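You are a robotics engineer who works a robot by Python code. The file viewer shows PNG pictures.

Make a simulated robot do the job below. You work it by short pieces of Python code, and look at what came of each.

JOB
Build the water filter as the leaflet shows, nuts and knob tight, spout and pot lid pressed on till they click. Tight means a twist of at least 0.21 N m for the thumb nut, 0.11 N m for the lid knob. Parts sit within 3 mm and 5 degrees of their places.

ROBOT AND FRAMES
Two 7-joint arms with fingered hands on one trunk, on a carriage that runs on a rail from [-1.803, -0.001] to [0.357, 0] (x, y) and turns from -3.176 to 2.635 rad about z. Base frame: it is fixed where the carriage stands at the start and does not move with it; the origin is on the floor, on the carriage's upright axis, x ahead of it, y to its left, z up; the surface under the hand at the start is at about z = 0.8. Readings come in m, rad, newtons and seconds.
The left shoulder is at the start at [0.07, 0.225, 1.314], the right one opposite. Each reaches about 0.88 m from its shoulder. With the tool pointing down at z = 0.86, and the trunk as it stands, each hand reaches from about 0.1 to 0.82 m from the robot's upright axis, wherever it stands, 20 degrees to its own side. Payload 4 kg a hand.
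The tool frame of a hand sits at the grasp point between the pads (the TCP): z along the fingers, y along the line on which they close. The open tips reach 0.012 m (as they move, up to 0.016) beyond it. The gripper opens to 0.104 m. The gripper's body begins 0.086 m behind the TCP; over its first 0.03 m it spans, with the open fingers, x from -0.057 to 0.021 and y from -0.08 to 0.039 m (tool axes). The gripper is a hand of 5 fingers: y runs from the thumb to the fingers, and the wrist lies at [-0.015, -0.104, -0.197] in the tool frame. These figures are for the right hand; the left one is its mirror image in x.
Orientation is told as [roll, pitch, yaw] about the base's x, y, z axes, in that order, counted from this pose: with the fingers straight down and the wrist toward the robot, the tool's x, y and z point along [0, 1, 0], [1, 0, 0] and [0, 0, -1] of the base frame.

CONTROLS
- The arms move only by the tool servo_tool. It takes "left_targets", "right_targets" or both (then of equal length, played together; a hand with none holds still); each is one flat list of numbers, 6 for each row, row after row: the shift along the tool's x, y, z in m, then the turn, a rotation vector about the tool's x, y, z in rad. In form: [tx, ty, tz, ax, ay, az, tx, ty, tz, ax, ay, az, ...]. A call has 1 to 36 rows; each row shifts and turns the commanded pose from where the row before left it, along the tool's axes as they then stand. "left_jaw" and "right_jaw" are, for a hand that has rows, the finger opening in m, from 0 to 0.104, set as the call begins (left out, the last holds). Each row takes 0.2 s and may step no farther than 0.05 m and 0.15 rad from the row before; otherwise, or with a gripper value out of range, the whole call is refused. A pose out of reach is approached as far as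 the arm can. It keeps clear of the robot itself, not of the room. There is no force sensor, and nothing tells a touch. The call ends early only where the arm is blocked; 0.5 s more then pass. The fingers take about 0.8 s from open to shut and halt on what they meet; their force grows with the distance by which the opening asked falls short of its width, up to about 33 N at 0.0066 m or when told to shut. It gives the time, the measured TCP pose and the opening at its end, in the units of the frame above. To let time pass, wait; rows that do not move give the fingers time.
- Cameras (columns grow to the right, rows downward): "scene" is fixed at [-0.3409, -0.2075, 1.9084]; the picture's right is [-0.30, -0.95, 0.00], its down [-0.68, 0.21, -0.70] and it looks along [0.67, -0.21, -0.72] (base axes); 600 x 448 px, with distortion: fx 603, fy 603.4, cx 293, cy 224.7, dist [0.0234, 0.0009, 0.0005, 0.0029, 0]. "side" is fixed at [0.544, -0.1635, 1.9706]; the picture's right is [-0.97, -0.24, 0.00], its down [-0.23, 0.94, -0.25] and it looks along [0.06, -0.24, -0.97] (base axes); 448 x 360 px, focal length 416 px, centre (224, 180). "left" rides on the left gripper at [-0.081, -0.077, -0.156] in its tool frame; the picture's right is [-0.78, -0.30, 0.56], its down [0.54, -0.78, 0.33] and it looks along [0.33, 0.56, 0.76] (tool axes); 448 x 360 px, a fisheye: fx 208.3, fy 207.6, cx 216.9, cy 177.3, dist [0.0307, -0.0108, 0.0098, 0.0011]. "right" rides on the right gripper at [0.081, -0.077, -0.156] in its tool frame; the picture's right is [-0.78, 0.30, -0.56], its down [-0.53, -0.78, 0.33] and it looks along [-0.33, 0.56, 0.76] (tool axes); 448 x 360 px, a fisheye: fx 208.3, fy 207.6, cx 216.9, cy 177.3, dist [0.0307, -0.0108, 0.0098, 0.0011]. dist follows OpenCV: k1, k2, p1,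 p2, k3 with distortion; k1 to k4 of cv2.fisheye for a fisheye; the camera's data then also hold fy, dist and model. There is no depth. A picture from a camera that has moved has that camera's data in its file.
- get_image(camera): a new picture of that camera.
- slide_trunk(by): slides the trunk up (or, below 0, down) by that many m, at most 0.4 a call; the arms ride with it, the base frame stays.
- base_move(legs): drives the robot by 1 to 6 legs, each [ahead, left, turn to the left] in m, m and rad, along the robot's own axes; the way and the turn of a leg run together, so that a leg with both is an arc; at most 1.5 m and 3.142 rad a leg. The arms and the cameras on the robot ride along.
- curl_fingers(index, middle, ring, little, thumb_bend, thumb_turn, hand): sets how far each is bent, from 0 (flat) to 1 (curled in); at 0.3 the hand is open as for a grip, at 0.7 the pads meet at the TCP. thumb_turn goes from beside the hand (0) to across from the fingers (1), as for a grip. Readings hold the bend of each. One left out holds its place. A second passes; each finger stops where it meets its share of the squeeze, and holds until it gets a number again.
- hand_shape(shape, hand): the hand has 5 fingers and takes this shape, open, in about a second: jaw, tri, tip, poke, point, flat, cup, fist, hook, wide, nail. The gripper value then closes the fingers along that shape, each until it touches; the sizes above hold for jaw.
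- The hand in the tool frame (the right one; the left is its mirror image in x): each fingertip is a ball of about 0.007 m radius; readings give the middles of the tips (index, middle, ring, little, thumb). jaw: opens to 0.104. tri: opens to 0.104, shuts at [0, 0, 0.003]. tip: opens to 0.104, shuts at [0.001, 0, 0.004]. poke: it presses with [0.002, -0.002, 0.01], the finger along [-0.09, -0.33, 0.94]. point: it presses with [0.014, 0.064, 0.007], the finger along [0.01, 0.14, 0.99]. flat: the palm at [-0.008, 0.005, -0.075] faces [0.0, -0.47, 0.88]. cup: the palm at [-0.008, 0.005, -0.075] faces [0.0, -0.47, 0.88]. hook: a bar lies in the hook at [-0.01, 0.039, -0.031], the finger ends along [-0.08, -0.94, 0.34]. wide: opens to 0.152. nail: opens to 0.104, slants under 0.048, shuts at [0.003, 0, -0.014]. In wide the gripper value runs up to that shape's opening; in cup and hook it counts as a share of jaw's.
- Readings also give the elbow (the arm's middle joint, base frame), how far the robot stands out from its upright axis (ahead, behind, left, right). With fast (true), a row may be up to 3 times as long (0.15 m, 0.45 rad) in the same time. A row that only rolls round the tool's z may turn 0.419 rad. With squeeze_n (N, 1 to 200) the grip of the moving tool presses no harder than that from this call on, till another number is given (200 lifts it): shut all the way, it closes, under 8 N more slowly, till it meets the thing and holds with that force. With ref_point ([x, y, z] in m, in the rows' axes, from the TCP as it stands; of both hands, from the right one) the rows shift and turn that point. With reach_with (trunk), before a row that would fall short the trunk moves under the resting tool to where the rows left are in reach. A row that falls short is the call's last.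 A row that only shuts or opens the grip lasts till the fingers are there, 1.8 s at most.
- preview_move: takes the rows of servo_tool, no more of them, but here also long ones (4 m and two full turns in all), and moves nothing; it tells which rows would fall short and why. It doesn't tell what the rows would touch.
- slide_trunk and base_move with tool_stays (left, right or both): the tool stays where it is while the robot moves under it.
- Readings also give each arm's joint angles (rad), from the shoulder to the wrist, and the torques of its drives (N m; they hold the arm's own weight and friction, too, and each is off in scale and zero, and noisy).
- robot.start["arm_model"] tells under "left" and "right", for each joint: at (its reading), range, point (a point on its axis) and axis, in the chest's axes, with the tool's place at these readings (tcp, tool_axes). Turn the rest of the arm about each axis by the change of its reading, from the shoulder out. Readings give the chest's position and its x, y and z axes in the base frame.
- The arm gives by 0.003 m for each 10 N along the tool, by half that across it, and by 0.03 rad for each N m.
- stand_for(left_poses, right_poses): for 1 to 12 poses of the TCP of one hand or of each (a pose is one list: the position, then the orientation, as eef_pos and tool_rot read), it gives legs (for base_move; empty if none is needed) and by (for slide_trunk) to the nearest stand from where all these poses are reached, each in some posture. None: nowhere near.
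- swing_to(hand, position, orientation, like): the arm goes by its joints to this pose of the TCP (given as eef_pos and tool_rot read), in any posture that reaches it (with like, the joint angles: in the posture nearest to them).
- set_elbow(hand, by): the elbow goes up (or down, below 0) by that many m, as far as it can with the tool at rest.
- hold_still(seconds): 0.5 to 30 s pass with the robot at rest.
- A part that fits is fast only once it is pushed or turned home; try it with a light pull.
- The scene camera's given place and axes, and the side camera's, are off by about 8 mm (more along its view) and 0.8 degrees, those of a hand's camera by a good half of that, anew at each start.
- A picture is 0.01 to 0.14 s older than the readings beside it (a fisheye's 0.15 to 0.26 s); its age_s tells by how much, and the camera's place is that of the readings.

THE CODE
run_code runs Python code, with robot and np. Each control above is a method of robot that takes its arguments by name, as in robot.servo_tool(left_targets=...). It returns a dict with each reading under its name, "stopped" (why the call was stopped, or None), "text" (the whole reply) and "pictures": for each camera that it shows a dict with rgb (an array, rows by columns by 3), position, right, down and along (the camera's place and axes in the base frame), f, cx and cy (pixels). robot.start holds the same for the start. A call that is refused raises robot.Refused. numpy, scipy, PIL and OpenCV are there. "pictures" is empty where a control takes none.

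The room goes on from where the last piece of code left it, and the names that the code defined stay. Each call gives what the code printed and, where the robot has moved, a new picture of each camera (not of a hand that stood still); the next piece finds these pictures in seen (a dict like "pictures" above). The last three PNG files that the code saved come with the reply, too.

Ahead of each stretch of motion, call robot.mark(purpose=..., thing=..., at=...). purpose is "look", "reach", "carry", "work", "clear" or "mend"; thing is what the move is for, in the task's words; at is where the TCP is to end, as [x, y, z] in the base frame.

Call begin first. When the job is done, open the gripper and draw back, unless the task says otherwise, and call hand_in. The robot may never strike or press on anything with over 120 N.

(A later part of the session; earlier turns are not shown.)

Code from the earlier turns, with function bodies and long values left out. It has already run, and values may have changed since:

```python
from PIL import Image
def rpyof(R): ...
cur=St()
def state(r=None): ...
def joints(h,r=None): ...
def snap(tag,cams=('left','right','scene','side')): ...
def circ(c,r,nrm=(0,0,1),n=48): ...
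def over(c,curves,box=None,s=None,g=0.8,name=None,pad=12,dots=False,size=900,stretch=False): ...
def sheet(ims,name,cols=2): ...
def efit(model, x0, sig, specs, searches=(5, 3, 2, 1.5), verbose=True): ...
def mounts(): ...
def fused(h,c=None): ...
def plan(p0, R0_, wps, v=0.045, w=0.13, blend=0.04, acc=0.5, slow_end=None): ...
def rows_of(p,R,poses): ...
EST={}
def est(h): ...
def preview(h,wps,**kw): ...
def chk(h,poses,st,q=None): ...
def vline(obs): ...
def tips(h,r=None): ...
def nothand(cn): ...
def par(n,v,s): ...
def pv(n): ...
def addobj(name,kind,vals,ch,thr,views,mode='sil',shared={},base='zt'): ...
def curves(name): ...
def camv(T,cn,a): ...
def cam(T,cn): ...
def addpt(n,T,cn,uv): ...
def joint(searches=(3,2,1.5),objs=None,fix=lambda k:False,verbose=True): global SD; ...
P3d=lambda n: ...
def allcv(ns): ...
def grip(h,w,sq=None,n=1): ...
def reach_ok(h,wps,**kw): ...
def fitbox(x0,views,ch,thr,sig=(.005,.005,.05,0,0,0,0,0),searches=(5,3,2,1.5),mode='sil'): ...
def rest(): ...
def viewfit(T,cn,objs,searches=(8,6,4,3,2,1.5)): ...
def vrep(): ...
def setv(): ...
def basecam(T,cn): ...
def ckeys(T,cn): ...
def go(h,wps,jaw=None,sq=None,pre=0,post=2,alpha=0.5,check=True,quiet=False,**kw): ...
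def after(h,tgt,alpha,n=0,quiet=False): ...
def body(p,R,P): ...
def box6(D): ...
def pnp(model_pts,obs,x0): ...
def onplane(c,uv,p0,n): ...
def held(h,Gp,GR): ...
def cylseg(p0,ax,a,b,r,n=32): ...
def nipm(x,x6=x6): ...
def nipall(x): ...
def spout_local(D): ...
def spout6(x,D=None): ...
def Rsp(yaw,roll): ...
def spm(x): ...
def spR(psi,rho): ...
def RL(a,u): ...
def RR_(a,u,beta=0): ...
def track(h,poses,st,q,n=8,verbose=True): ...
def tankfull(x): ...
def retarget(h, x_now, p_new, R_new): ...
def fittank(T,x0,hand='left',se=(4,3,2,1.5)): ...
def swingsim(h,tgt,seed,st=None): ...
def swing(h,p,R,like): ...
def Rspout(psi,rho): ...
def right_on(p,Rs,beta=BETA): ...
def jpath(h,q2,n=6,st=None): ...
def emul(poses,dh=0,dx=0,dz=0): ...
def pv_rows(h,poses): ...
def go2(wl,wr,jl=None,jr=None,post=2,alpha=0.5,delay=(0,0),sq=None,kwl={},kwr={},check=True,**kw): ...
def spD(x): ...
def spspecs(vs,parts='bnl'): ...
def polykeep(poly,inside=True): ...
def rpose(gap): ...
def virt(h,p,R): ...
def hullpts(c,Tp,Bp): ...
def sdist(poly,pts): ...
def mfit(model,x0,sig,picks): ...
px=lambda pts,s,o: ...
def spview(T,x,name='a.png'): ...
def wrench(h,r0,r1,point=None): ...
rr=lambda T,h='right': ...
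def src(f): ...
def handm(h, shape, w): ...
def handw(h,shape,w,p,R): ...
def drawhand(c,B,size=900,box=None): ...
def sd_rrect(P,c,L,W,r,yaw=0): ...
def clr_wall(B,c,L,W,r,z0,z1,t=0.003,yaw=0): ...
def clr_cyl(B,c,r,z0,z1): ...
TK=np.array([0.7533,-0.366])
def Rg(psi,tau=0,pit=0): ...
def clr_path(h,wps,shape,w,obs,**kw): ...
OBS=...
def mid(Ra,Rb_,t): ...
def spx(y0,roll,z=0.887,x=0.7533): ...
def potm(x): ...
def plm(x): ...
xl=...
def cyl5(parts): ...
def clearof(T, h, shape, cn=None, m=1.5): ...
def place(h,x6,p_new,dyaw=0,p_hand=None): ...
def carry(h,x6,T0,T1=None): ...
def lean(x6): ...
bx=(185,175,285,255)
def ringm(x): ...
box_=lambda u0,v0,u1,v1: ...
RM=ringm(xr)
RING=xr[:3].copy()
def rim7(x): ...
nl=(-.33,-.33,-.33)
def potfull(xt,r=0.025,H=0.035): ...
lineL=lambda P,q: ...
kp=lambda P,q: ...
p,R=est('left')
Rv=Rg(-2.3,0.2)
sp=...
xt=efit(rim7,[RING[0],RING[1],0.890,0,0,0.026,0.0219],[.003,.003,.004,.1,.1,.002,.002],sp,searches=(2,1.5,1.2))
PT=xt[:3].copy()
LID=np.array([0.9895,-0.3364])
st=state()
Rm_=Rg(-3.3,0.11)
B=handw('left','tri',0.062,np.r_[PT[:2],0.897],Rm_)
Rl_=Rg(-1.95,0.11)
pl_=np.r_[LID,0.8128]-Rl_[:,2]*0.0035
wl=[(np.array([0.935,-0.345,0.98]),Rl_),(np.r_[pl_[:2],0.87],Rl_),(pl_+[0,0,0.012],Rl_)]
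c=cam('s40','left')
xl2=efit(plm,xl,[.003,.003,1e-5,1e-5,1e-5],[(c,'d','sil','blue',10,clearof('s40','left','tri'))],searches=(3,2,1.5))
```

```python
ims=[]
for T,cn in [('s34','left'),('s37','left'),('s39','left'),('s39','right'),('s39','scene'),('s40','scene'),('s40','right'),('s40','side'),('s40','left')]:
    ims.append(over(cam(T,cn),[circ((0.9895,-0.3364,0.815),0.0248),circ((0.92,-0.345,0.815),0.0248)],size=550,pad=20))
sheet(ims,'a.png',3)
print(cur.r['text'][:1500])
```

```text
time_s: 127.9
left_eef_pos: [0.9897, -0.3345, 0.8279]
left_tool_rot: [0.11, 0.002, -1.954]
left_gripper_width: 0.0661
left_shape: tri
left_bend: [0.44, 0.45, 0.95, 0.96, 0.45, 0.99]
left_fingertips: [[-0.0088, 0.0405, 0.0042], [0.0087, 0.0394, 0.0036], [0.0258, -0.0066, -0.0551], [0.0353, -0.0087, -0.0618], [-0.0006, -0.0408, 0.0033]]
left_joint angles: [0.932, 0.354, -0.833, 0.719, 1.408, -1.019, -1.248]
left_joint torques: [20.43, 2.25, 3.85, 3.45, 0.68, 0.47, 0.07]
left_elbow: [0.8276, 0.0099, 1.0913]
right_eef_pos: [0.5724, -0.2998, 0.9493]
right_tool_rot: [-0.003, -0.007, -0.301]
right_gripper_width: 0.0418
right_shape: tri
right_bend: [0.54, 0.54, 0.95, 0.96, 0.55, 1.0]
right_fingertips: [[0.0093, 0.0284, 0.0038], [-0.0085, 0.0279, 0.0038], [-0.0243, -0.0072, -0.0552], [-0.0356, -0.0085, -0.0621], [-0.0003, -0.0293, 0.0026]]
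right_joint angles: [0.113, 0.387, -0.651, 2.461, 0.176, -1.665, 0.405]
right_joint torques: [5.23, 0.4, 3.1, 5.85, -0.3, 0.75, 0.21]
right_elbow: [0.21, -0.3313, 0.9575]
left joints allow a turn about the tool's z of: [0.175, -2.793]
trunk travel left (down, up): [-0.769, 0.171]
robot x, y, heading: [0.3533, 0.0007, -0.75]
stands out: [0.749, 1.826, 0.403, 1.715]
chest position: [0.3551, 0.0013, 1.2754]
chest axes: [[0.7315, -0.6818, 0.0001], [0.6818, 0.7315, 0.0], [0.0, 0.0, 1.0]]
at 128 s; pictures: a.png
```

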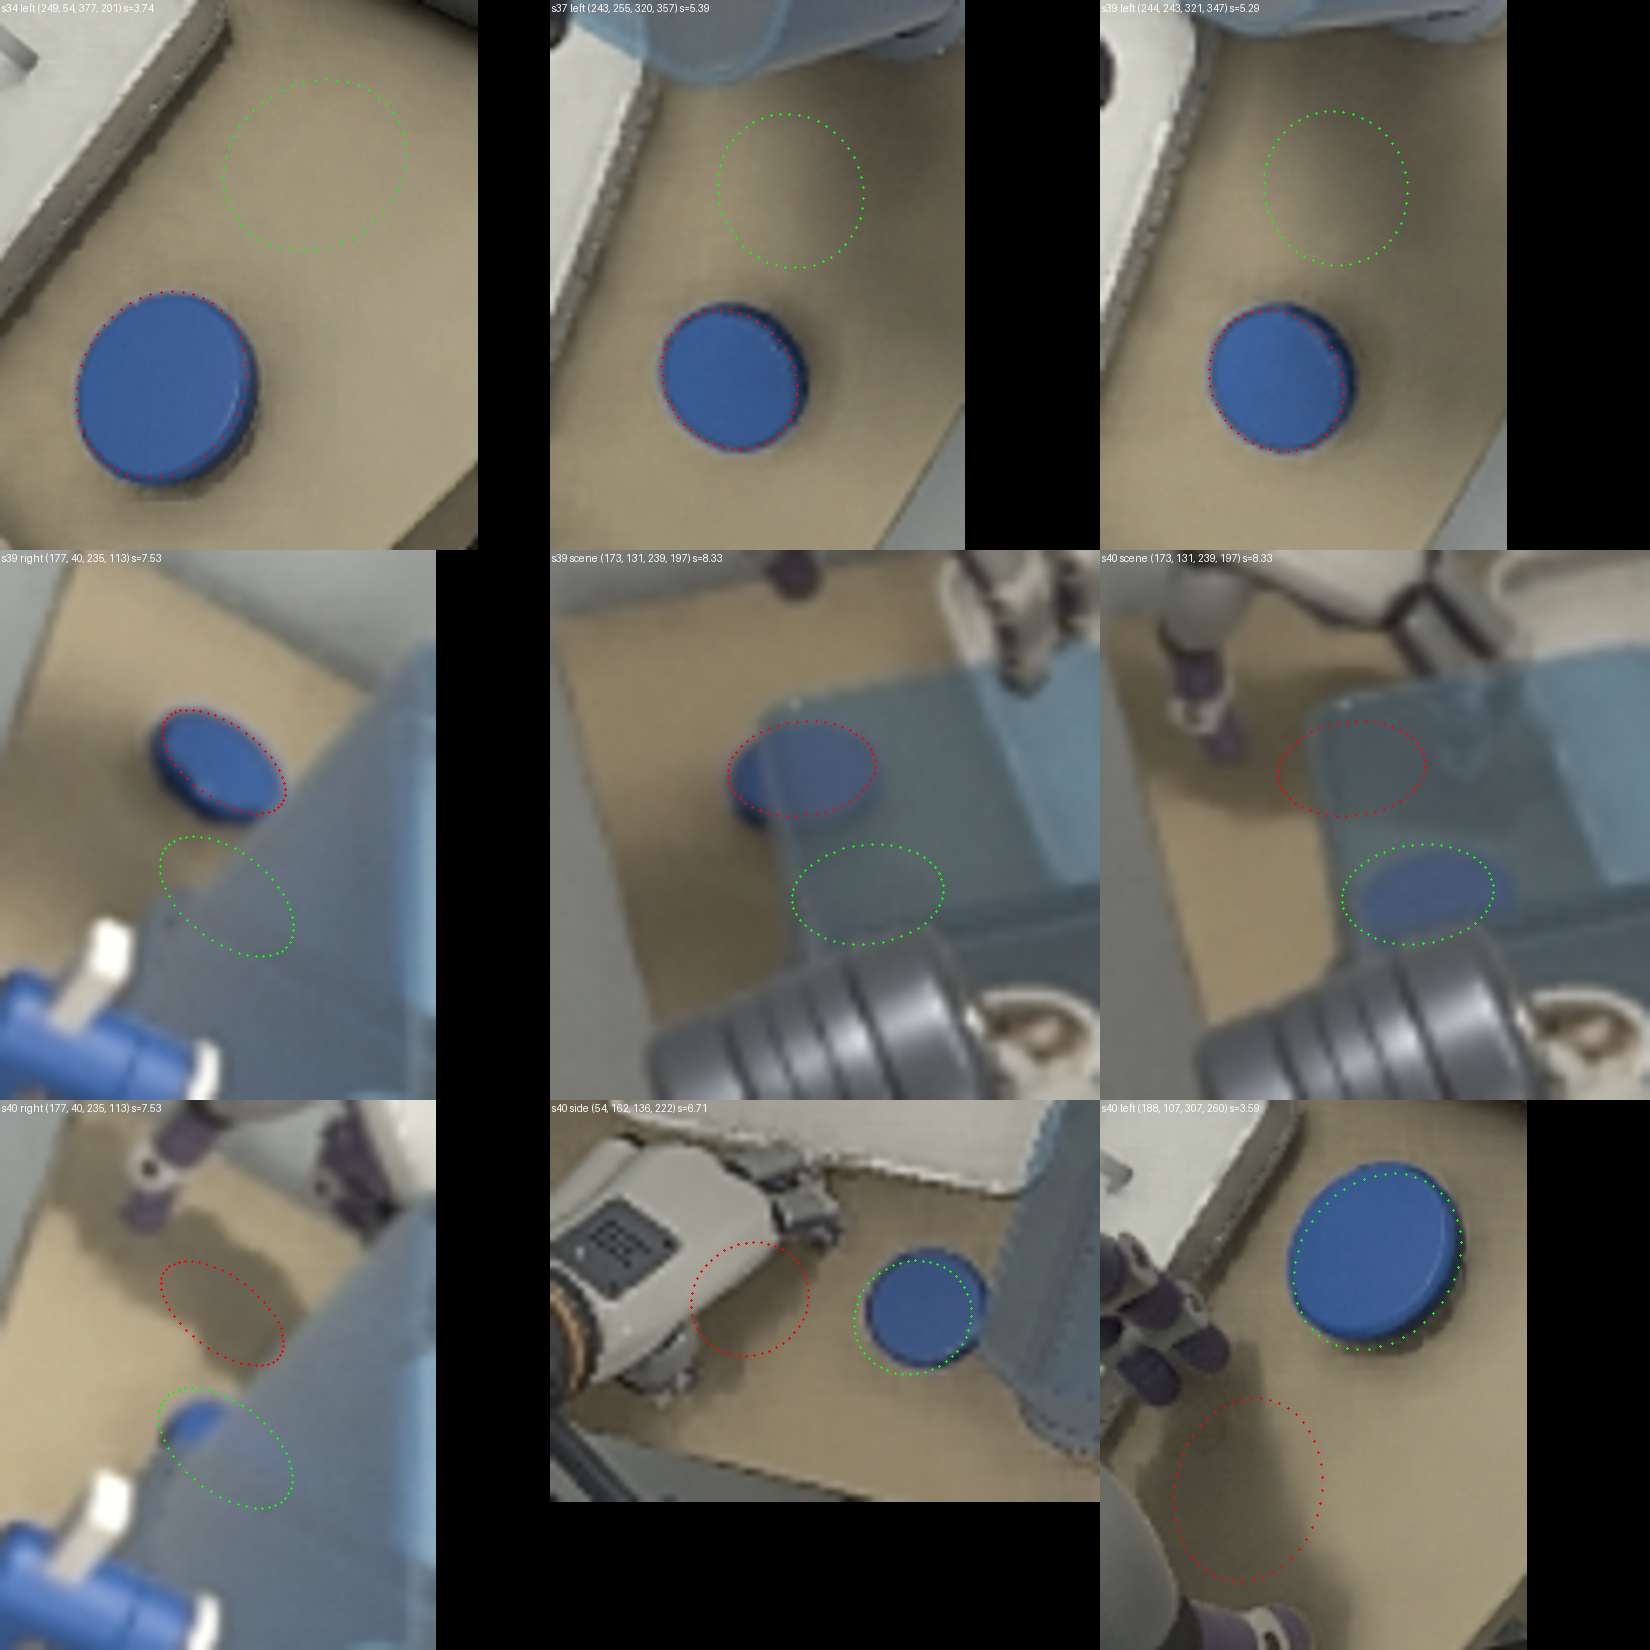

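```python
snap('s41')
for T in ('s40','s41'):
    xl2=efit(plm,np.r_[0.916,-0.349,xl[2:]],[.005,.005,1e-3,1e-5,1e-3],[(cam(T,'left'),'d','sil','blue',10),(cam(T,'side'),'d','sil','blue',10)],searches=(4,3,2,1.5))
d=cam('s41','side')['rgb'].astype(float)-cam('s33','side')['rgb'].astype(float)
Image.fromarray(np.uint8(np.clip(128+3*d,0,255))).resize((448*3,360*3)).save('b.png')
over(cam('s41','left'),list(plm(xl2)['d']),size=700,pad=25,name='a.png')
```

```text
x [ 0.9176 -0.351   0.8135  0.0248  0.8087] 
sd [0.0002 0.0003 0.0004 0.     0.0006] 
 [('s40', 'left', 'd', 48, 0.21), ('s40', 'side', 'd', 48, 0.18)]
x [ 0.9176 -0.351   0.8135  0.0248  0.8088] 
sd [0.0002 0.0003 0.0004 0.     0.0006] 
 [('s41', 'left', 'd', 48, 0.27), ('s41', 'side', 'd', 48, 0.17)]
at 128 s; pictures: b.png, a.png
```

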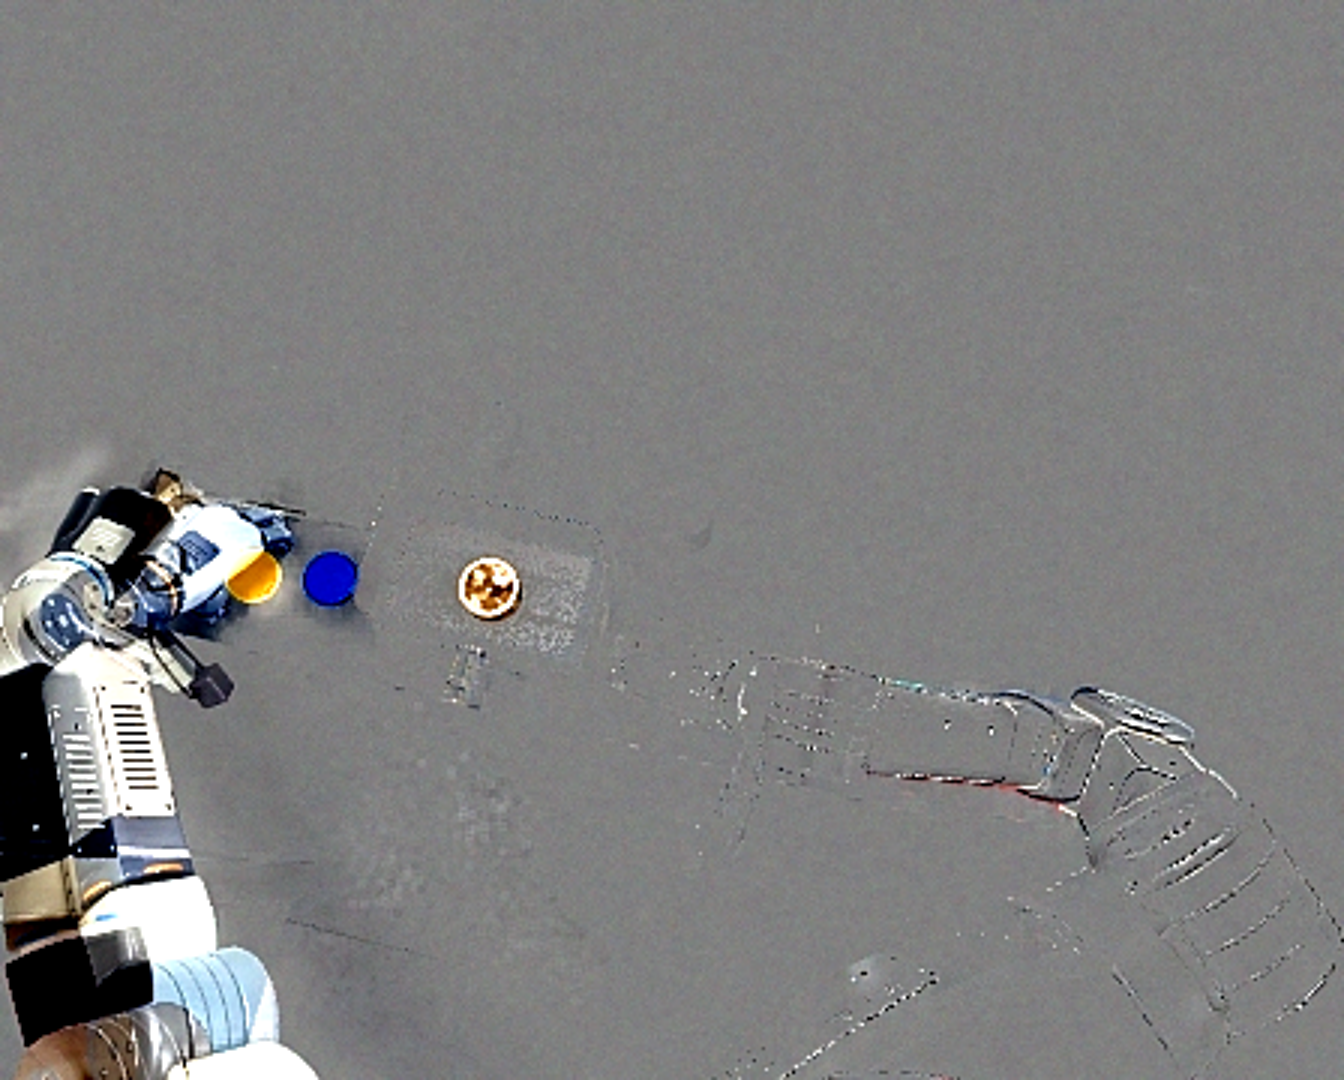

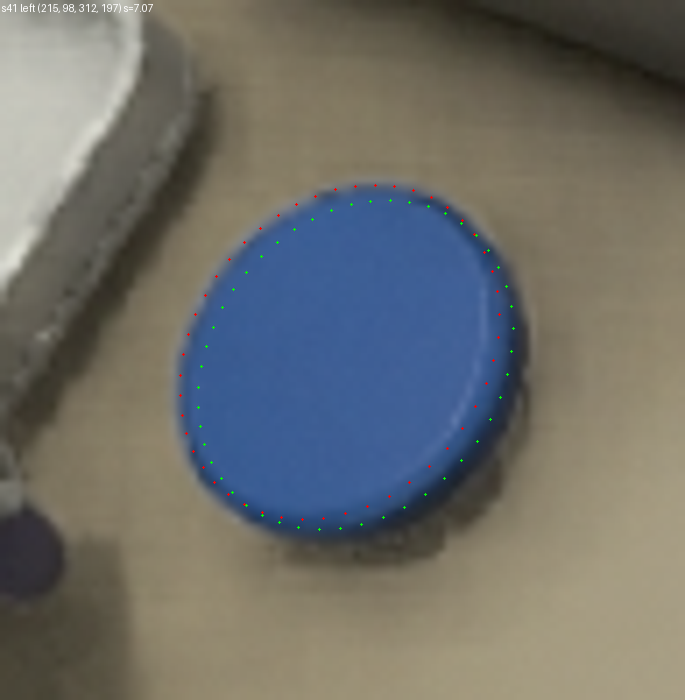

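```python
LID=np.array([0.9176,-0.351]); p,R=est('left')
for psi in (-2.5,-2.3,-2.1,-1.95):
    Rl_=Rg(psi,0.11); pl_=np.r_[LID,0.8120]-Rl_[:,2]*0.0035
    wl=[(p+[-0.01,0,0.012],R),(np.r_[pl_[:2],0.84],Rl_),(pl_,Rl_)]
    clr_path('left',wl,'tri',0.066,{**OBS,'lid':lambda B:clr_cyl(B,LID,0.025,0.8,0.815)},blend=0.012); _=track('left',wl[-1:],st,joints('left'))
```

```text
left 16 {'tank': (0.009, array([ 0.917, -0.351,  0.823])), 'stand': (0.002, array([ 0.917, -0.351,  0.823])), 'spout': (0.115, array([ 0.917, -0.351,  0.823])), 'wall': (0.058, array([ 0.985, -0.335,  0.834])), 'rods': (0.058, array([ 0.918, -0.35 ,  0.835])), 'plate': (0.019, array([ 0.917, -0.351,  0.815])), 'lid': (0.009, array([ 0.917, -0.351,  0.815]))}
  left [ 0.917 -0.351  0.815] err 0.000 [ 0.98  0.18 -0.77  0.51  1.4  -1.31 -1.78] elbow [ 0.8  -0.04  1.1 ] wrist [ 1.   -0.28  1.01]
left 12 {'tank': (0.014, array([ 0.917, -0.351,  0.823])), 'stand': (0.007, array([ 0.917, -0.351,  0.823])), 'spout': (0.12, array([ 0.917, -0.351,  0.823])), 'wall': (0.058, array([ 0.985, -0.335,  0.833])), 'rods': (0.058, array([ 0.917, -0.351,  0.823])), 'plate': (0.011, array([ 0.917, -0.351,  0.815])), 'lid': (0.009, array([ 0.917, -0.351,  0.815]))}
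  left [ 0.917 -0.351  0.815] err 0.000 [ 0.89  0.27 -0.79  0.74  1.39 -1.18 -1.5 ] elbow [ 0.81 -0.01  1.08] wrist [ 0.98 -0.27  1.01]
left 8 {'tank': (0.021, array([ 0.917, -0.351,  0.823])), 'stand': (0.014, array([ 0.917, -0.351,  0.823])), 'spout': (0.098, array([ 0.917, -0.351,  0.815])), 'wall': (0.058, array([ 0.985, -0.335,  0.834])), 'rods': (0.061, array([ 0.917, -0.351,  0.823])), 'plate': (0.006, array([ 0.917, -0.351,  0.815])), 'lid': (0.009, array([ 0.917, -0.351,  0.815]))}
  left [ 0.917 -0.351  0.815] err 0.000 [ 0.83  0.33 -0.81  0.9   1.32 -1.06 -1.22] elbow [0.81 0.02 1.07] wrist [ 0.96 -0.26  1.01]
left 8 {'tank': (0.028, array([ 0.917, -0.351,  0.823])), 'stand': (0.02, array([ 0.917, -0.351,  0.823])), 'spout': (0.081, array([ 0.917, -0.351,  0.815])), 'wall': (0.058, array([ 0.985, -0.335,  0.834])), 'rods': (0.059, array([ 0.93 , -0.348,  0.84 ])), 'plate': (0.004, array([ 0.917, -0.351,  0.815])), 'lid': (0.009, array([ 0.917, -0.351,  0.815]))}
  left [ 0.917 -0.351  0.815] err 0.000 [ 0.8   0.37 -0.83  1.    1.24 -0.98 -1.  ] elbow [0.81 0.03 1.06] wrist [ 0.95 -0.25  1.01]
at 128 s; pictures: none, as the robot has not moved
```

```python
Rl_=Rg(-2.2,0.11); pl_=np.r_[LID,0.8112]-Rl_[:,2]*0.0035
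robot.mark(purpose='reach',thing='pot lid',at=[float(a) for a in pl_])
wl=[(p+[-0.012,0,0.012],R),(np.r_[pl_[:2],0.84],Rl_),(pl_,Rl_)]
go('left',wl,jaw=0.062,blend=0.012,v=0.03,slow_end=0.25,post=3)
snap('s42'); c=cam('s42','left')
xl3=efit(plm,xl2,[.003,.003,1e-5,1e-5,1e-5],[(c,'d','sil','blue',10,clearof('s42','left','tri'))],searches=(3,2,1.5))
print(tips('left'))
over(c,list(plm(xl3)['d'])+[t[None] for t in tips('left')],size=900,pad=25,name='a.png')
```

```text
left 9 rows; at [ 0.9166 -0.3519  0.8156] err mm [-0.7 -1.1  1. ] rot [ 2.  1. -1.] w 0.062 q [0.888, 0.332, -0.904, 0.841, 1.44, -1.08, -1.337] elb [0.8211, 0.0084, 1.0798] tq [20.22, 2.0, 3.76, 3.23, 0.74, 0.54, 0.26]
x [ 0.917  -0.3515  0.8135  0.0248  0.8088] 
sd [0.0002 0.0002 0.     0.     0.    ] 
 [('s42', 'left', 'd', 42, 0.27)]
[[ 0.8875 -0.376   0.8107]
 [ 0.9018 -0.3875  0.8129]
 [ 0.9362 -0.3576  0.8734]
 [ 0.9444 -0.3611  0.8811]
 [ 0.9395 -0.3208  0.8124]]
at 130 s; pictures: scene, left, side, a.png
```

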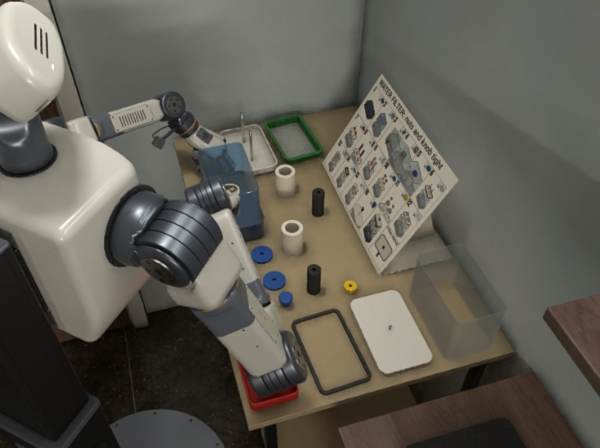

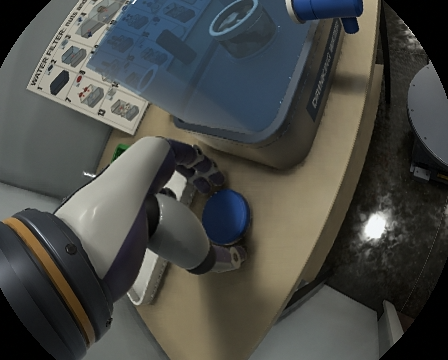

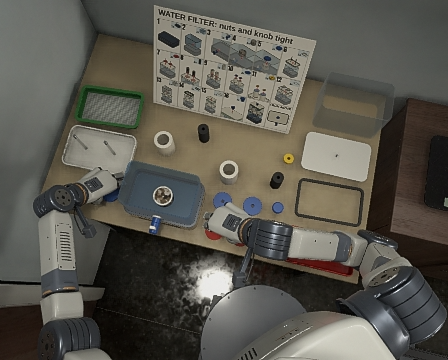

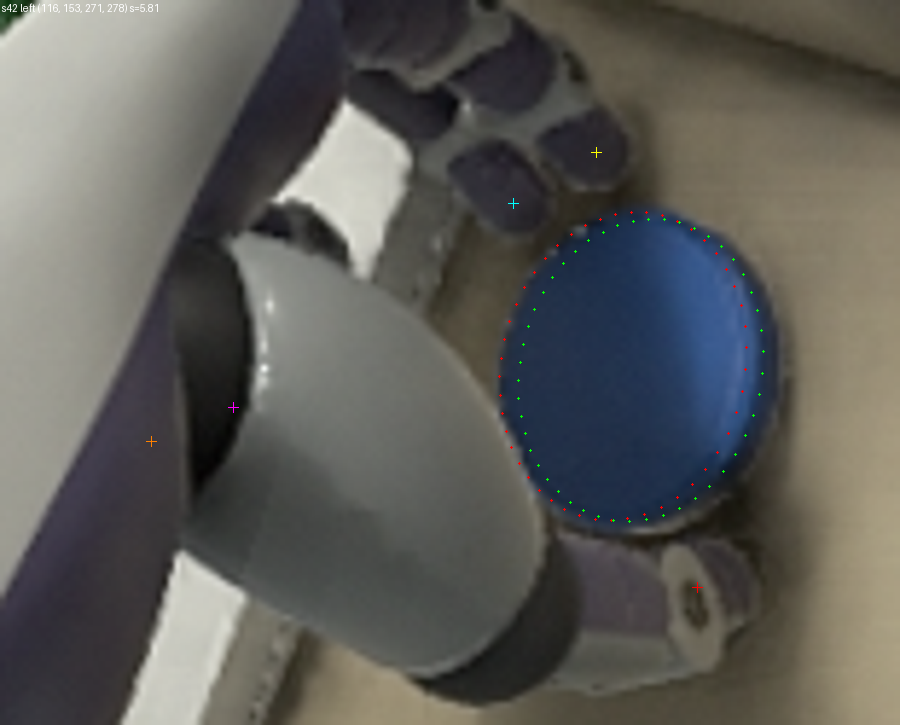

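```python
pm,Rm=fused('left'); p,R=est('left'); print(p-pm)
go('left',[(np.r_[pl_[:2],0.8138],Rl_)],post=1,alpha=0)
grip('left',0.0,sq=24); print(tips('left'))
GRASP=fused('left')
robot.mark(purpose='carry',thing='pot lid',at=[float(PT[0]),float(PT[1]),0.897])
p,R=est('left'); go('left',[(p+[0.003,0,0.03],R)],v=0.02)
snap('s43'); c=cam('s43','left'); print(cur.r['left_fingertips'])
def circum(h,r=None,idx=(0,1,4)):
    r=r or cur.r; A,B_,C=np.array(r[h+'_fingertips'])[list(idx)]; a,b=A-C,B_-C; n=np.cross(a,b)
    return C+np.cross(a@a*b-b@b*a,n)/(2*n@n)
cc=circum('left'); print(cc,np.linalg.norm(np.array(cur.r['left_fingertips'])[0]-cc))
lidc=cyl5({'d':(0.0055,0.0105,0.0257),'t':(0.011,0.012,0.0243),'p':(0,0.0055,0.021)})
pm,Rm=fused('left'); x0=np.r_[LID+(pm-GRASP[0])[:2],0.802+pm[2]-GRASP[0][2],0,0]; print(x0,pm+Rm@cc)
M=lidc(x0); over(c,list(M['d'])+[M['t'][0],M['p'][1]],size=900,pad=15,name='a.png',g=0.6)
```

```text
[ 0.0003  0.0005 -0.0005]
left 2 rows; at [ 0.9164 -0.3518  0.8144] err mm [-0.8 -1.1  0.6] rot [ 3. -0. -1.] w 0.062 q [0.887, 0.33, -0.904, 0.838, 1.44, -1.079, -1.34] elb [0.8165, 0.009, 1.0763] tq [19.43, 1.16, 4.09, 2.83, 0.72, 0.51, 0.11]
left grip w 0.0396 tips [[-0.0094, 0.0281, 0.0041], [0.0089, 0.0275, 0.0038], [0.0251, -0.0076, -0.0602], [0.0364, -0.0069, -0.0661], [-0.0002, -0.031, 0.0031]] bend [0.54, 0.54, 0.98, 0.99, 0.55, 1.0] pos [0.9161, -0.3522, 0.8148] None
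[[ 0.8923 -0.3696  0.8097]
 [ 0.9073 -0.3799  0.812 ]
 [ 0.9355 -0.357   0.8774]
 [ 0.9436 -0.3638  0.8844]
 [ 0.9345 -0.3273  0.8117]]
left 5 rows; at [ 0.9204 -0.3512  0.8437] err mm [ 0.1 -0.5 -0.1] rot [ 2.  0. -1.] w 0.0394 q [0.908, 0.365, -0.897, 0.918, 1.429, -1.121, -1.274] elb [0.8242, 0.0141, 1.0841] tq [20.16, 0.64, 4.32, 2.87, 0.78, 0.44, 0.17]
[[-0.0094, 0.0281, 0.0041], [0.0089, 0.0275, 0.0038], [0.025, -0.0049, -0.0648], [0.0364, -0.0046, -0.0695], [-0.0002, -0.031, 0.0031]]
[-0.0012 -0.0009  0.0036] 0.030131561093567797
[ 0.9217 -0.3502  0.8314  0.      0.    ] [ 0.9203 -0.35    0.8401]
at 133 s; pictures: scene, left, side, a.png
```

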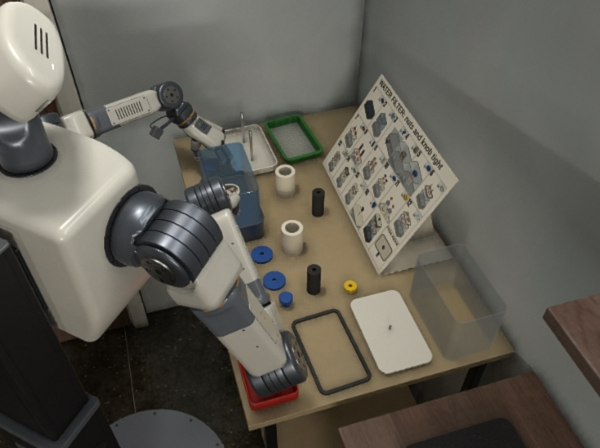

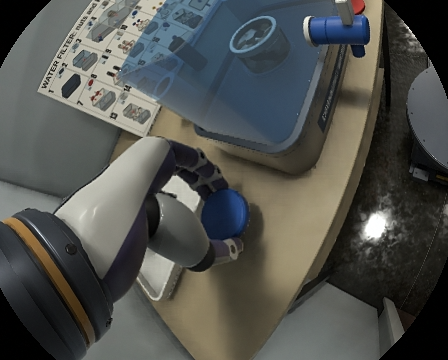

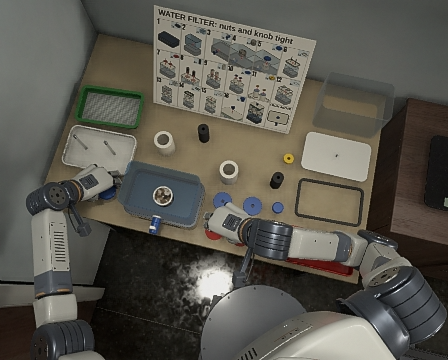

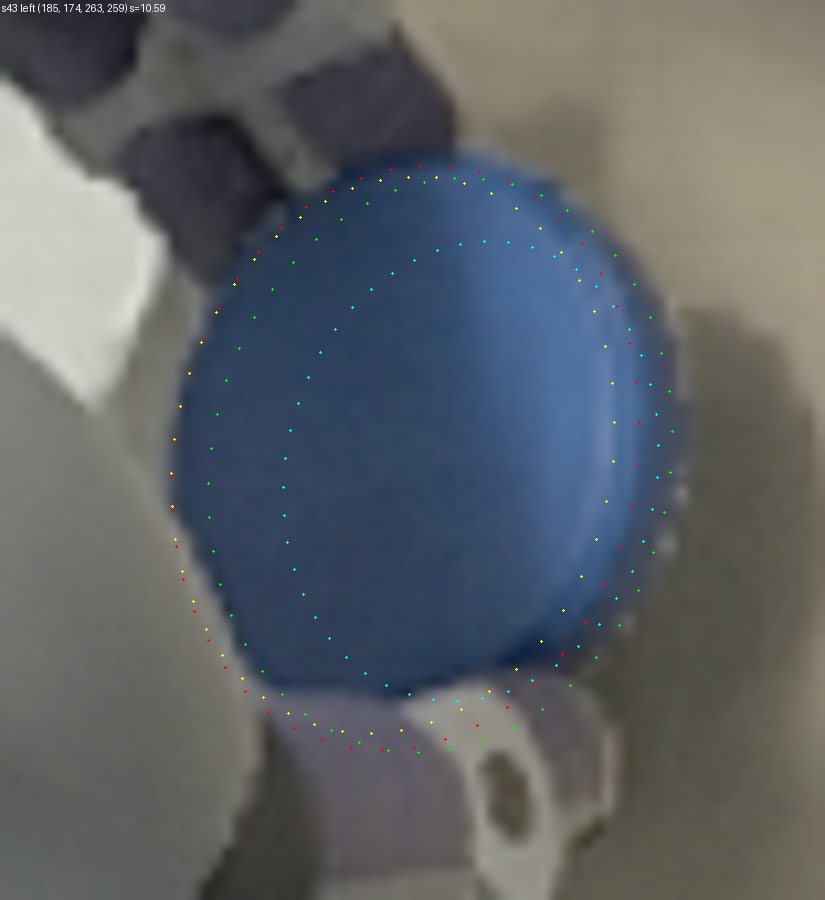

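```python
kp=clearof('s43','left','tri',m=0)
xlid=mfit(lidc,np.r_[0.921,-0.3501,0.8314,0,0],[.001,.001,.001,.03,.03],[(c,'d',px([(168,470),(180,385),(215,305),(350,165),(440,148),(520,170),(600,230),(665,320),(688,430),(672,530),(625,620)],10.59,(185,174)),0.5)])
x6=np.r_[xlid,0]
pp,Rp=place('left',x6,[PT[0],PT[1],0.8905+0.007],-1.1); print(pp,rpyof(Rp))
p,R=est('left')
wl=[(np.array([0.925,-0.352,0.95]),mid(R,Rp,0.1)),(np.array([0.89,-0.355,1.0]),mid(R,Rp,0.45)),(np.r_[pp[:2],1.0],Rp),(pp,Rp)]
clr_path('left',wl,'tri',0.046,OBS,blend=0.03)
ps=plan(p,R,wl,blend=0.03,v=0.015,w=0.045); print('lid clr',min(clr_wall(np.c_[body(p_-[0,0,0.013],np.eye(3),circ((0,0,0),0.026)),np.zeros(48)],TK,0.1896,0.1146,0.017,0.85,0.959).min() for p_,R_ in ps))
go('left',wl,blend=0.03,slow_end=0.25,post=3)
snap('s44'); print(cur.r['left_fingertips'])
x0=lean(carry('left',x6,'s43','s44')); print(x0); M=lidc(x0); MM=rim7(xt)
cv=list(M['d'])+[M['p'][1],MM['o'][0],MM['i'][0]]
sheet([over(cam('s44','left'),cv,box=bx,s=9,g=0.6,stretch=True),over(cam('s44','right'),cv,box=(195,100,265,160),s=12,stretch=True)],'a.png')
```

```text
x [ 0.9204 -0.3502  0.8319 -0.0381 -0.0017] sd [0.0003 0.0006 0.0007 0.0153 0.0225]
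s43 left d [ 0.2  0.1 -0.3  0.4  0.4  0.1 -0.8  0.   0.5  0.3 -0.1]
[ 0.752  -0.3645  0.9092] [0.085  0.0313 2.9816]
left 37 {'tank': (0.009, array([ 0.752, -0.365,  0.909])), 'stand': (0.023, array([ 0.921, -0.351,  0.851])), 'spout': (0.047, array([ 0.752, -0.365,  0.909])), 'wall': (0.086, array([ 0.919, -0.352,  0.956])), 'rods': (0.06, array([ 0.921, -0.351,  0.851])), 'plate': (0.028, array([ 0.921, -0.351,  0.851]))}
lid clr 0.026824115662348248
left 18 rows; at [ 0.7527 -0.3646  0.9084] err mm [ 0.6 -0.  -0.8] rot [-0.  1.  2.] w 0.0393 q [1.082, 0.168, -1.157, 1.011, 1.614, -1.634, -1.819] elb [0.8085, -0.0615, 1.1225] tq [19.51, -1.13, 4.74, 2.12, 0.82, 0.16, 0.29]
[[-0.0094, 0.0281, 0.0041], [0.0089, 0.0275, 0.0038], [0.025, -0.0049, -0.0648], [0.0364, -0.0046, -0.0695], [-0.0006, -0.0306, 0.0029]]
[ 0.754  -0.3638  0.8967 -0.0002  0.0011]
at 137 s; pictures: scene, left, side, a.png
```

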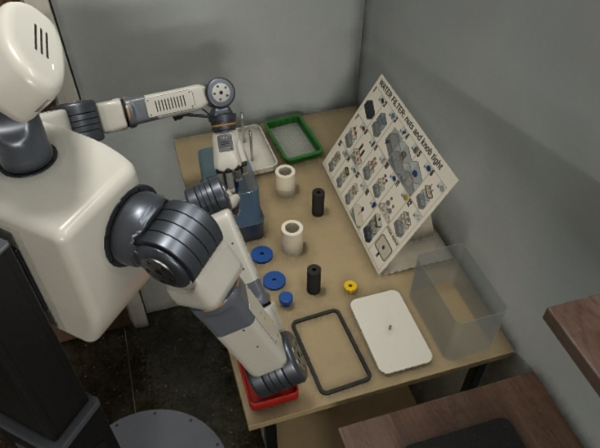

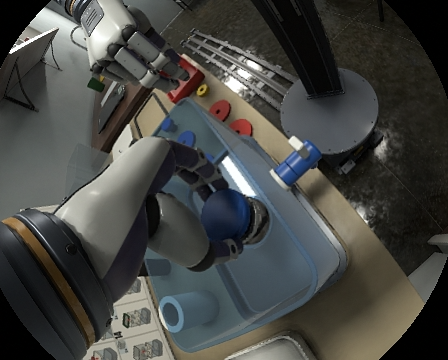

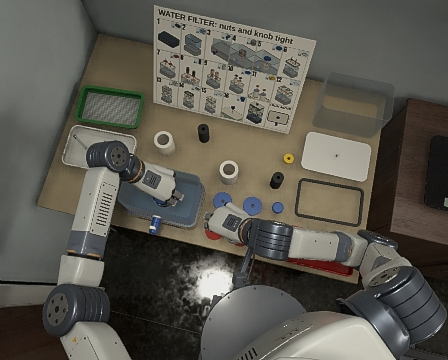

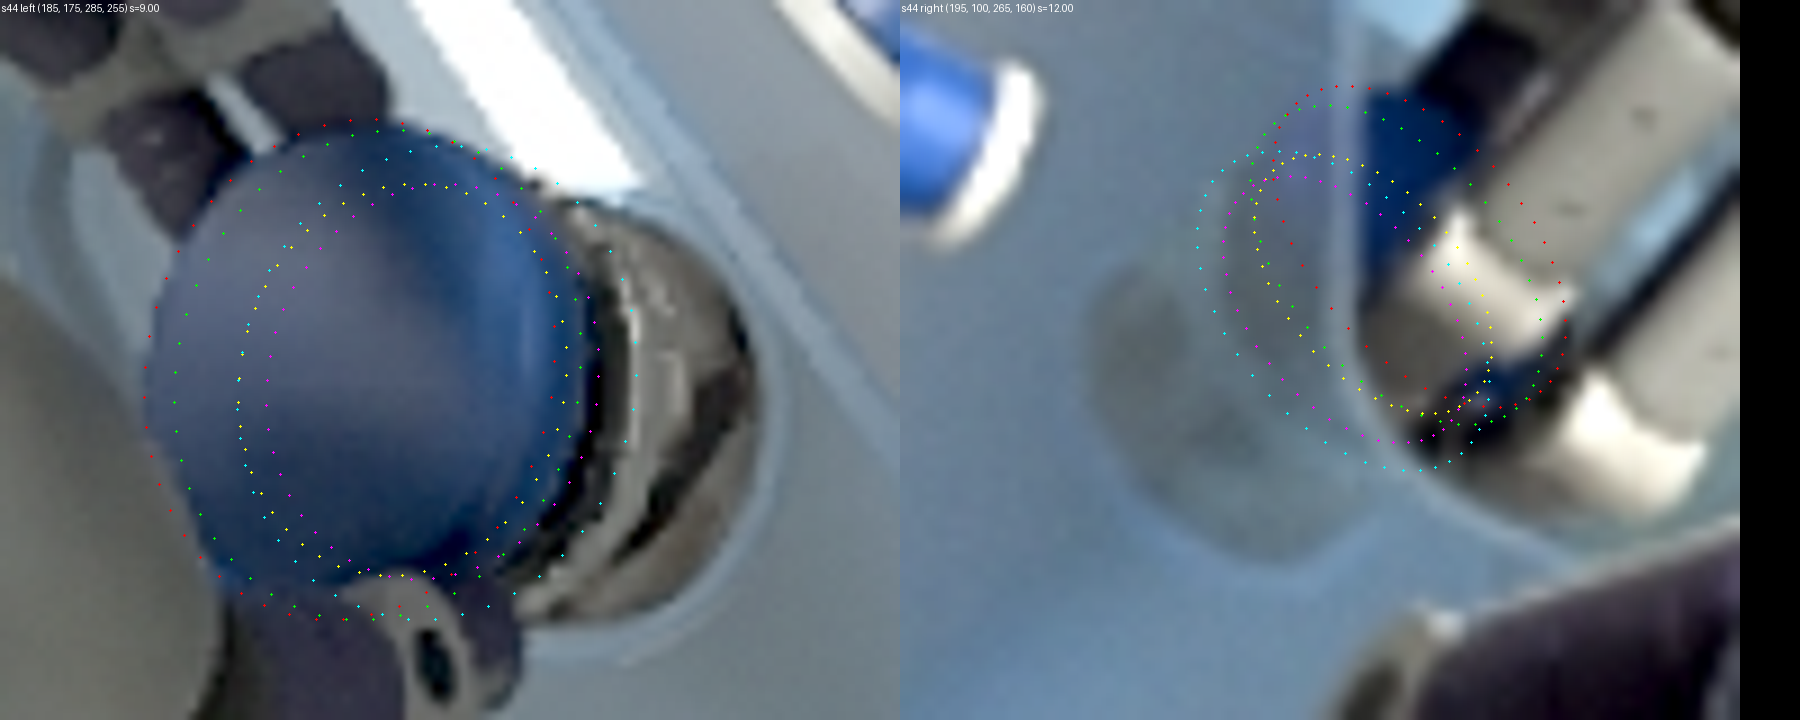

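```python
pm,Rm=fused('left'); EST['left']=(pm,Rm); r0=cur.r
pt,Rt=place('left',np.r_[x0,0],[0.7535,-0.3635,0.885],p_hand=(pm,Rm)); print(pt)
robot.mark(purpose='work',thing='pot lid',at=[float(a) for a in pt])
go('left',[(pt+[0,0,0.008],Rt),(pt-[0,0,0.001],Rt)],v=0.004,blend=0.001,alpha=0)
print(wrench('left',r0,cur.r),cur.r['left_fingertips'])
snap('s45'); M=lidc(np.r_[0.7535,-0.3635,0.885,0,0]); cv=list(M['d'])+[MM['o'][0],RM['o'][0]]
sheet([over(cam('s45','left'),cv,box=bx,s=9,g=0.6,stretch=True),over(cam('s45','right'),cv,box=(195,100,265,160),s=12,stretch=True)],'a.png')
```

```text
[ 0.7522 -0.3642  0.8967]
left 7 rows; at [ 0.7516 -0.3651  0.8983] err mm [-0.5 -0.9  2.6] rot [-2.  3.  2.] w 0.039 q [1.068, 0.162, -1.159, 0.995, 1.606, -1.623, -1.836] elb [0.8075, -0.0639, 1.1181] tq [17.26, -0.36, 4.34, 2.11, 0.57, -0.19, 0.17]
[-0.15  2.06 -2.07 -0.16 -0.01 -0.11] [[-0.0094, 0.0281, 0.0041], [0.0095, 0.0263, 0.0042], [0.025, -0.0049, -0.0648], [0.0364, -0.0046, -0.0695], [0.0002, -0.0309, 0.0027]]
at 138 s; pictures: scene, left, side, a.png
```

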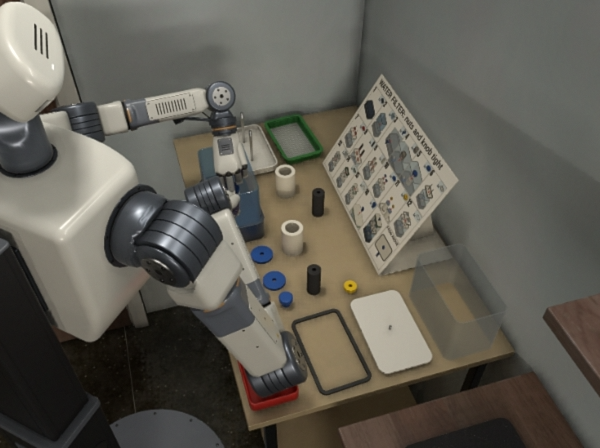

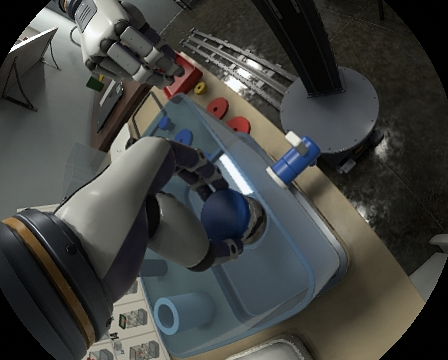

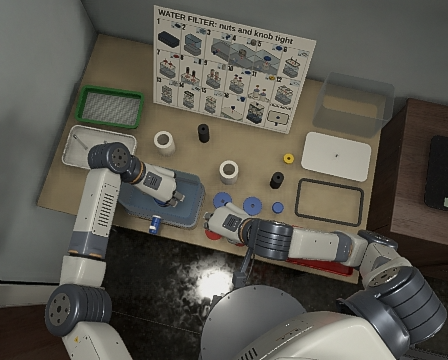

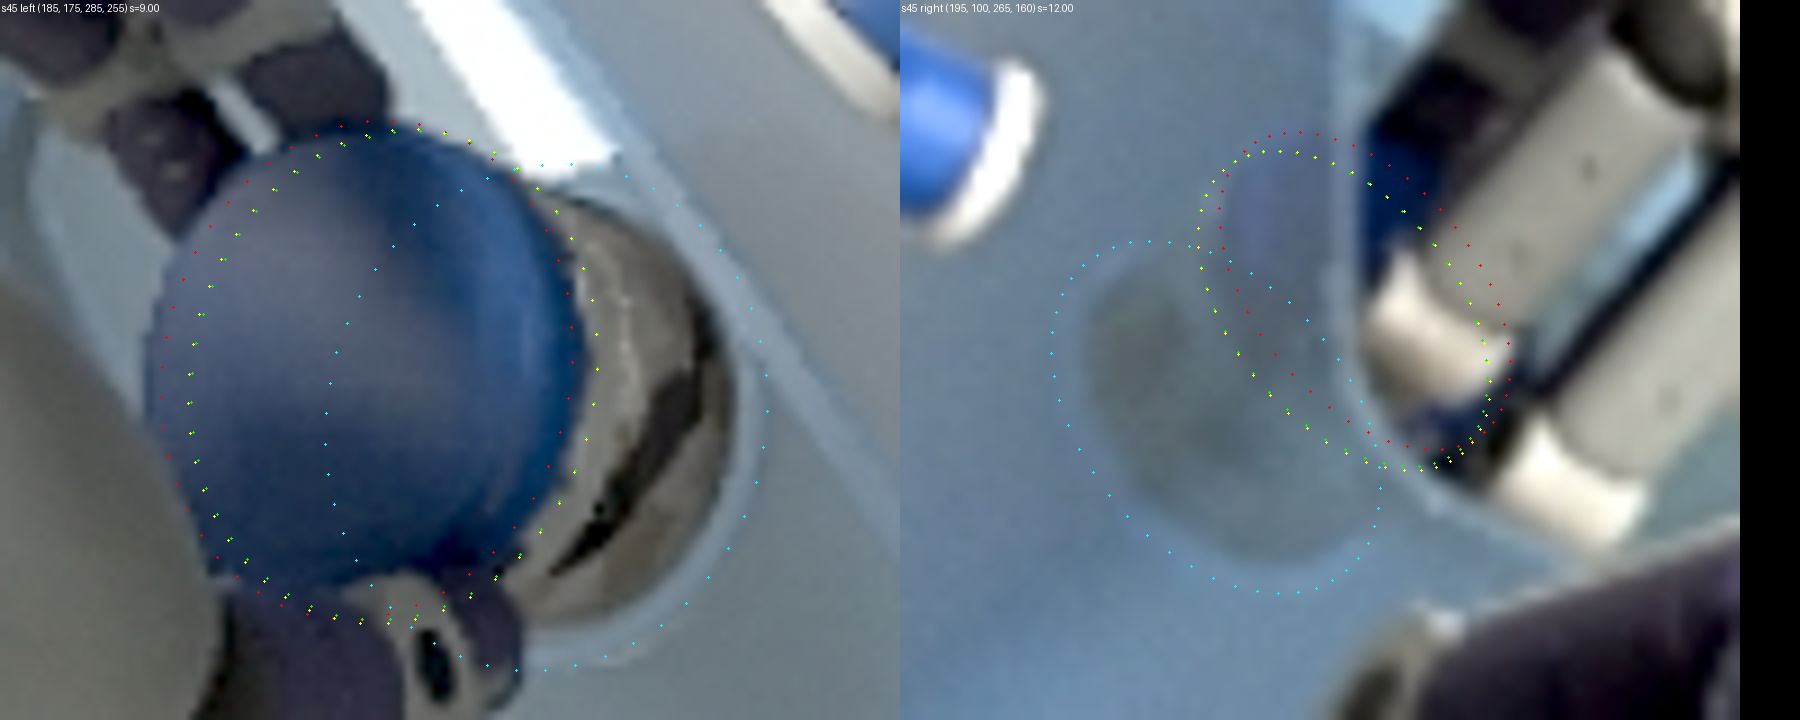

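```python
p,R=est('left'); PRESS0=(p.copy(),R.copy())
go('left',[(p-[0,0,0.008],R)],jaw=0.0,sq=33,pre=1,v=0.003,alpha=0,post=2)
print(wrench('left',r0,cur.r),cur.r['left_fingertips'])
snap('s46')
sheet([over(cam('s46','left'),cv,box=bx,s=9,g=0.6,stretch=True),over(cam('s46','right'),cv,box=(195,100,265,160),s=12,stretch=True)],'a.png')
```

```text
left 7 rows; at [ 0.7512 -0.3653  0.8964] err mm [-0.9 -1.1  8.6] rot [-6.  5.  2.] w 0.0368 q [1.065, 0.157, -1.157, 0.983, 1.602, -1.618, -1.847] elb [0.8026, -0.0647, 1.1163] tq [12.1, 0.04, 0.7, 0.51, -0.47, 0.13, 0.23]
[ -1.62   1.37 -13.88  -0.03  -0.21  -0.04] [[-0.0096, 0.0257, 0.0026], [0.0081, 0.0266, 0.0023], [0.025, -0.0049, -0.0648], [0.0364, -0.0046, -0.0695], [0.0002, -0.0309, 0.0027]]
at 140 s; pictures: scene, side, a.png
```

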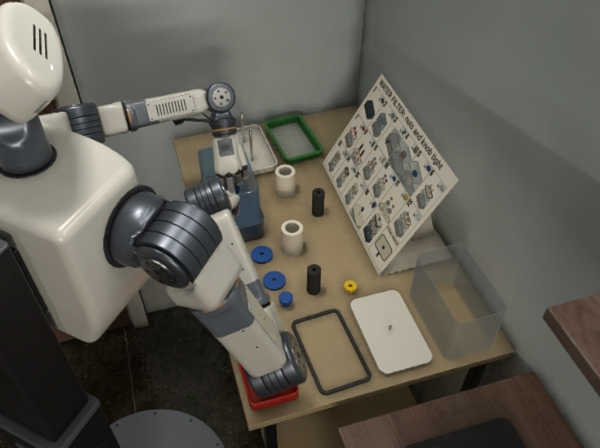

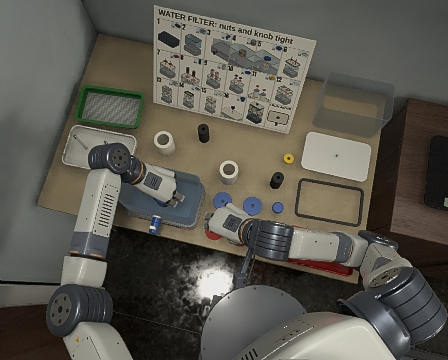

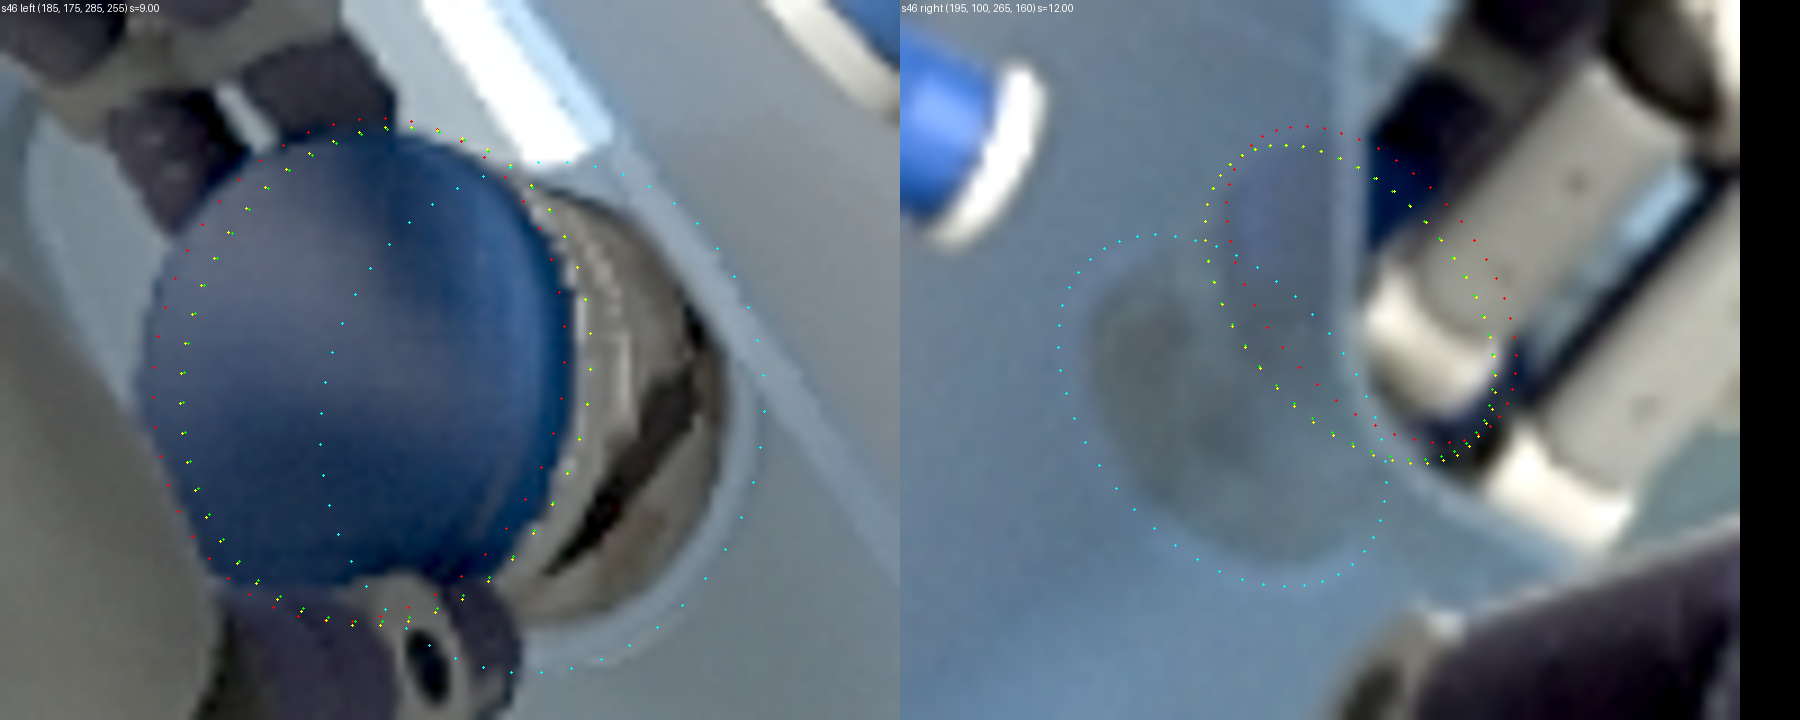

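```python
p,R=est('left')
go('left',[(p-[0,0,0.010],R)],v=0.004,alpha=0,post=2)
print(wrench('left',r0,cur.r),cur.r['left_fingertips'])
snap('s47')
sheet([over(cam('s47','left'),cv,box=bx,s=9,g=0.6,stretch=True),over(cam('s47','right'),cv,box=(195,100,265,160),s=12,stretch=True)],'a.png')
```

```text
left 6 rows; at [ 0.7508 -0.3656  0.8946] err mm [-1.4 -1.3 16.8] rot [-14.   2.   1.] w 0.0377 q [1.061, 0.154, -1.157, 0.977, 1.597, -1.613, -1.854] elb [0.8032, -0.0601, 1.1179] tq [4.1, 0.54, -2.26, -0.3, -1.38, 0.88, -0.01]
[ -4.25   0.14 -28.05  -0.3   -0.28  -0.02] [[-0.0097, 0.0248, 0.0022], [0.0077, 0.0261, 0.0024], [0.025, -0.0049, -0.0648], [0.0364, -0.0046, -0.0695], [0.0, -0.0314, 0.0023]]
at 141 s; pictures: scene, side, a.png
```

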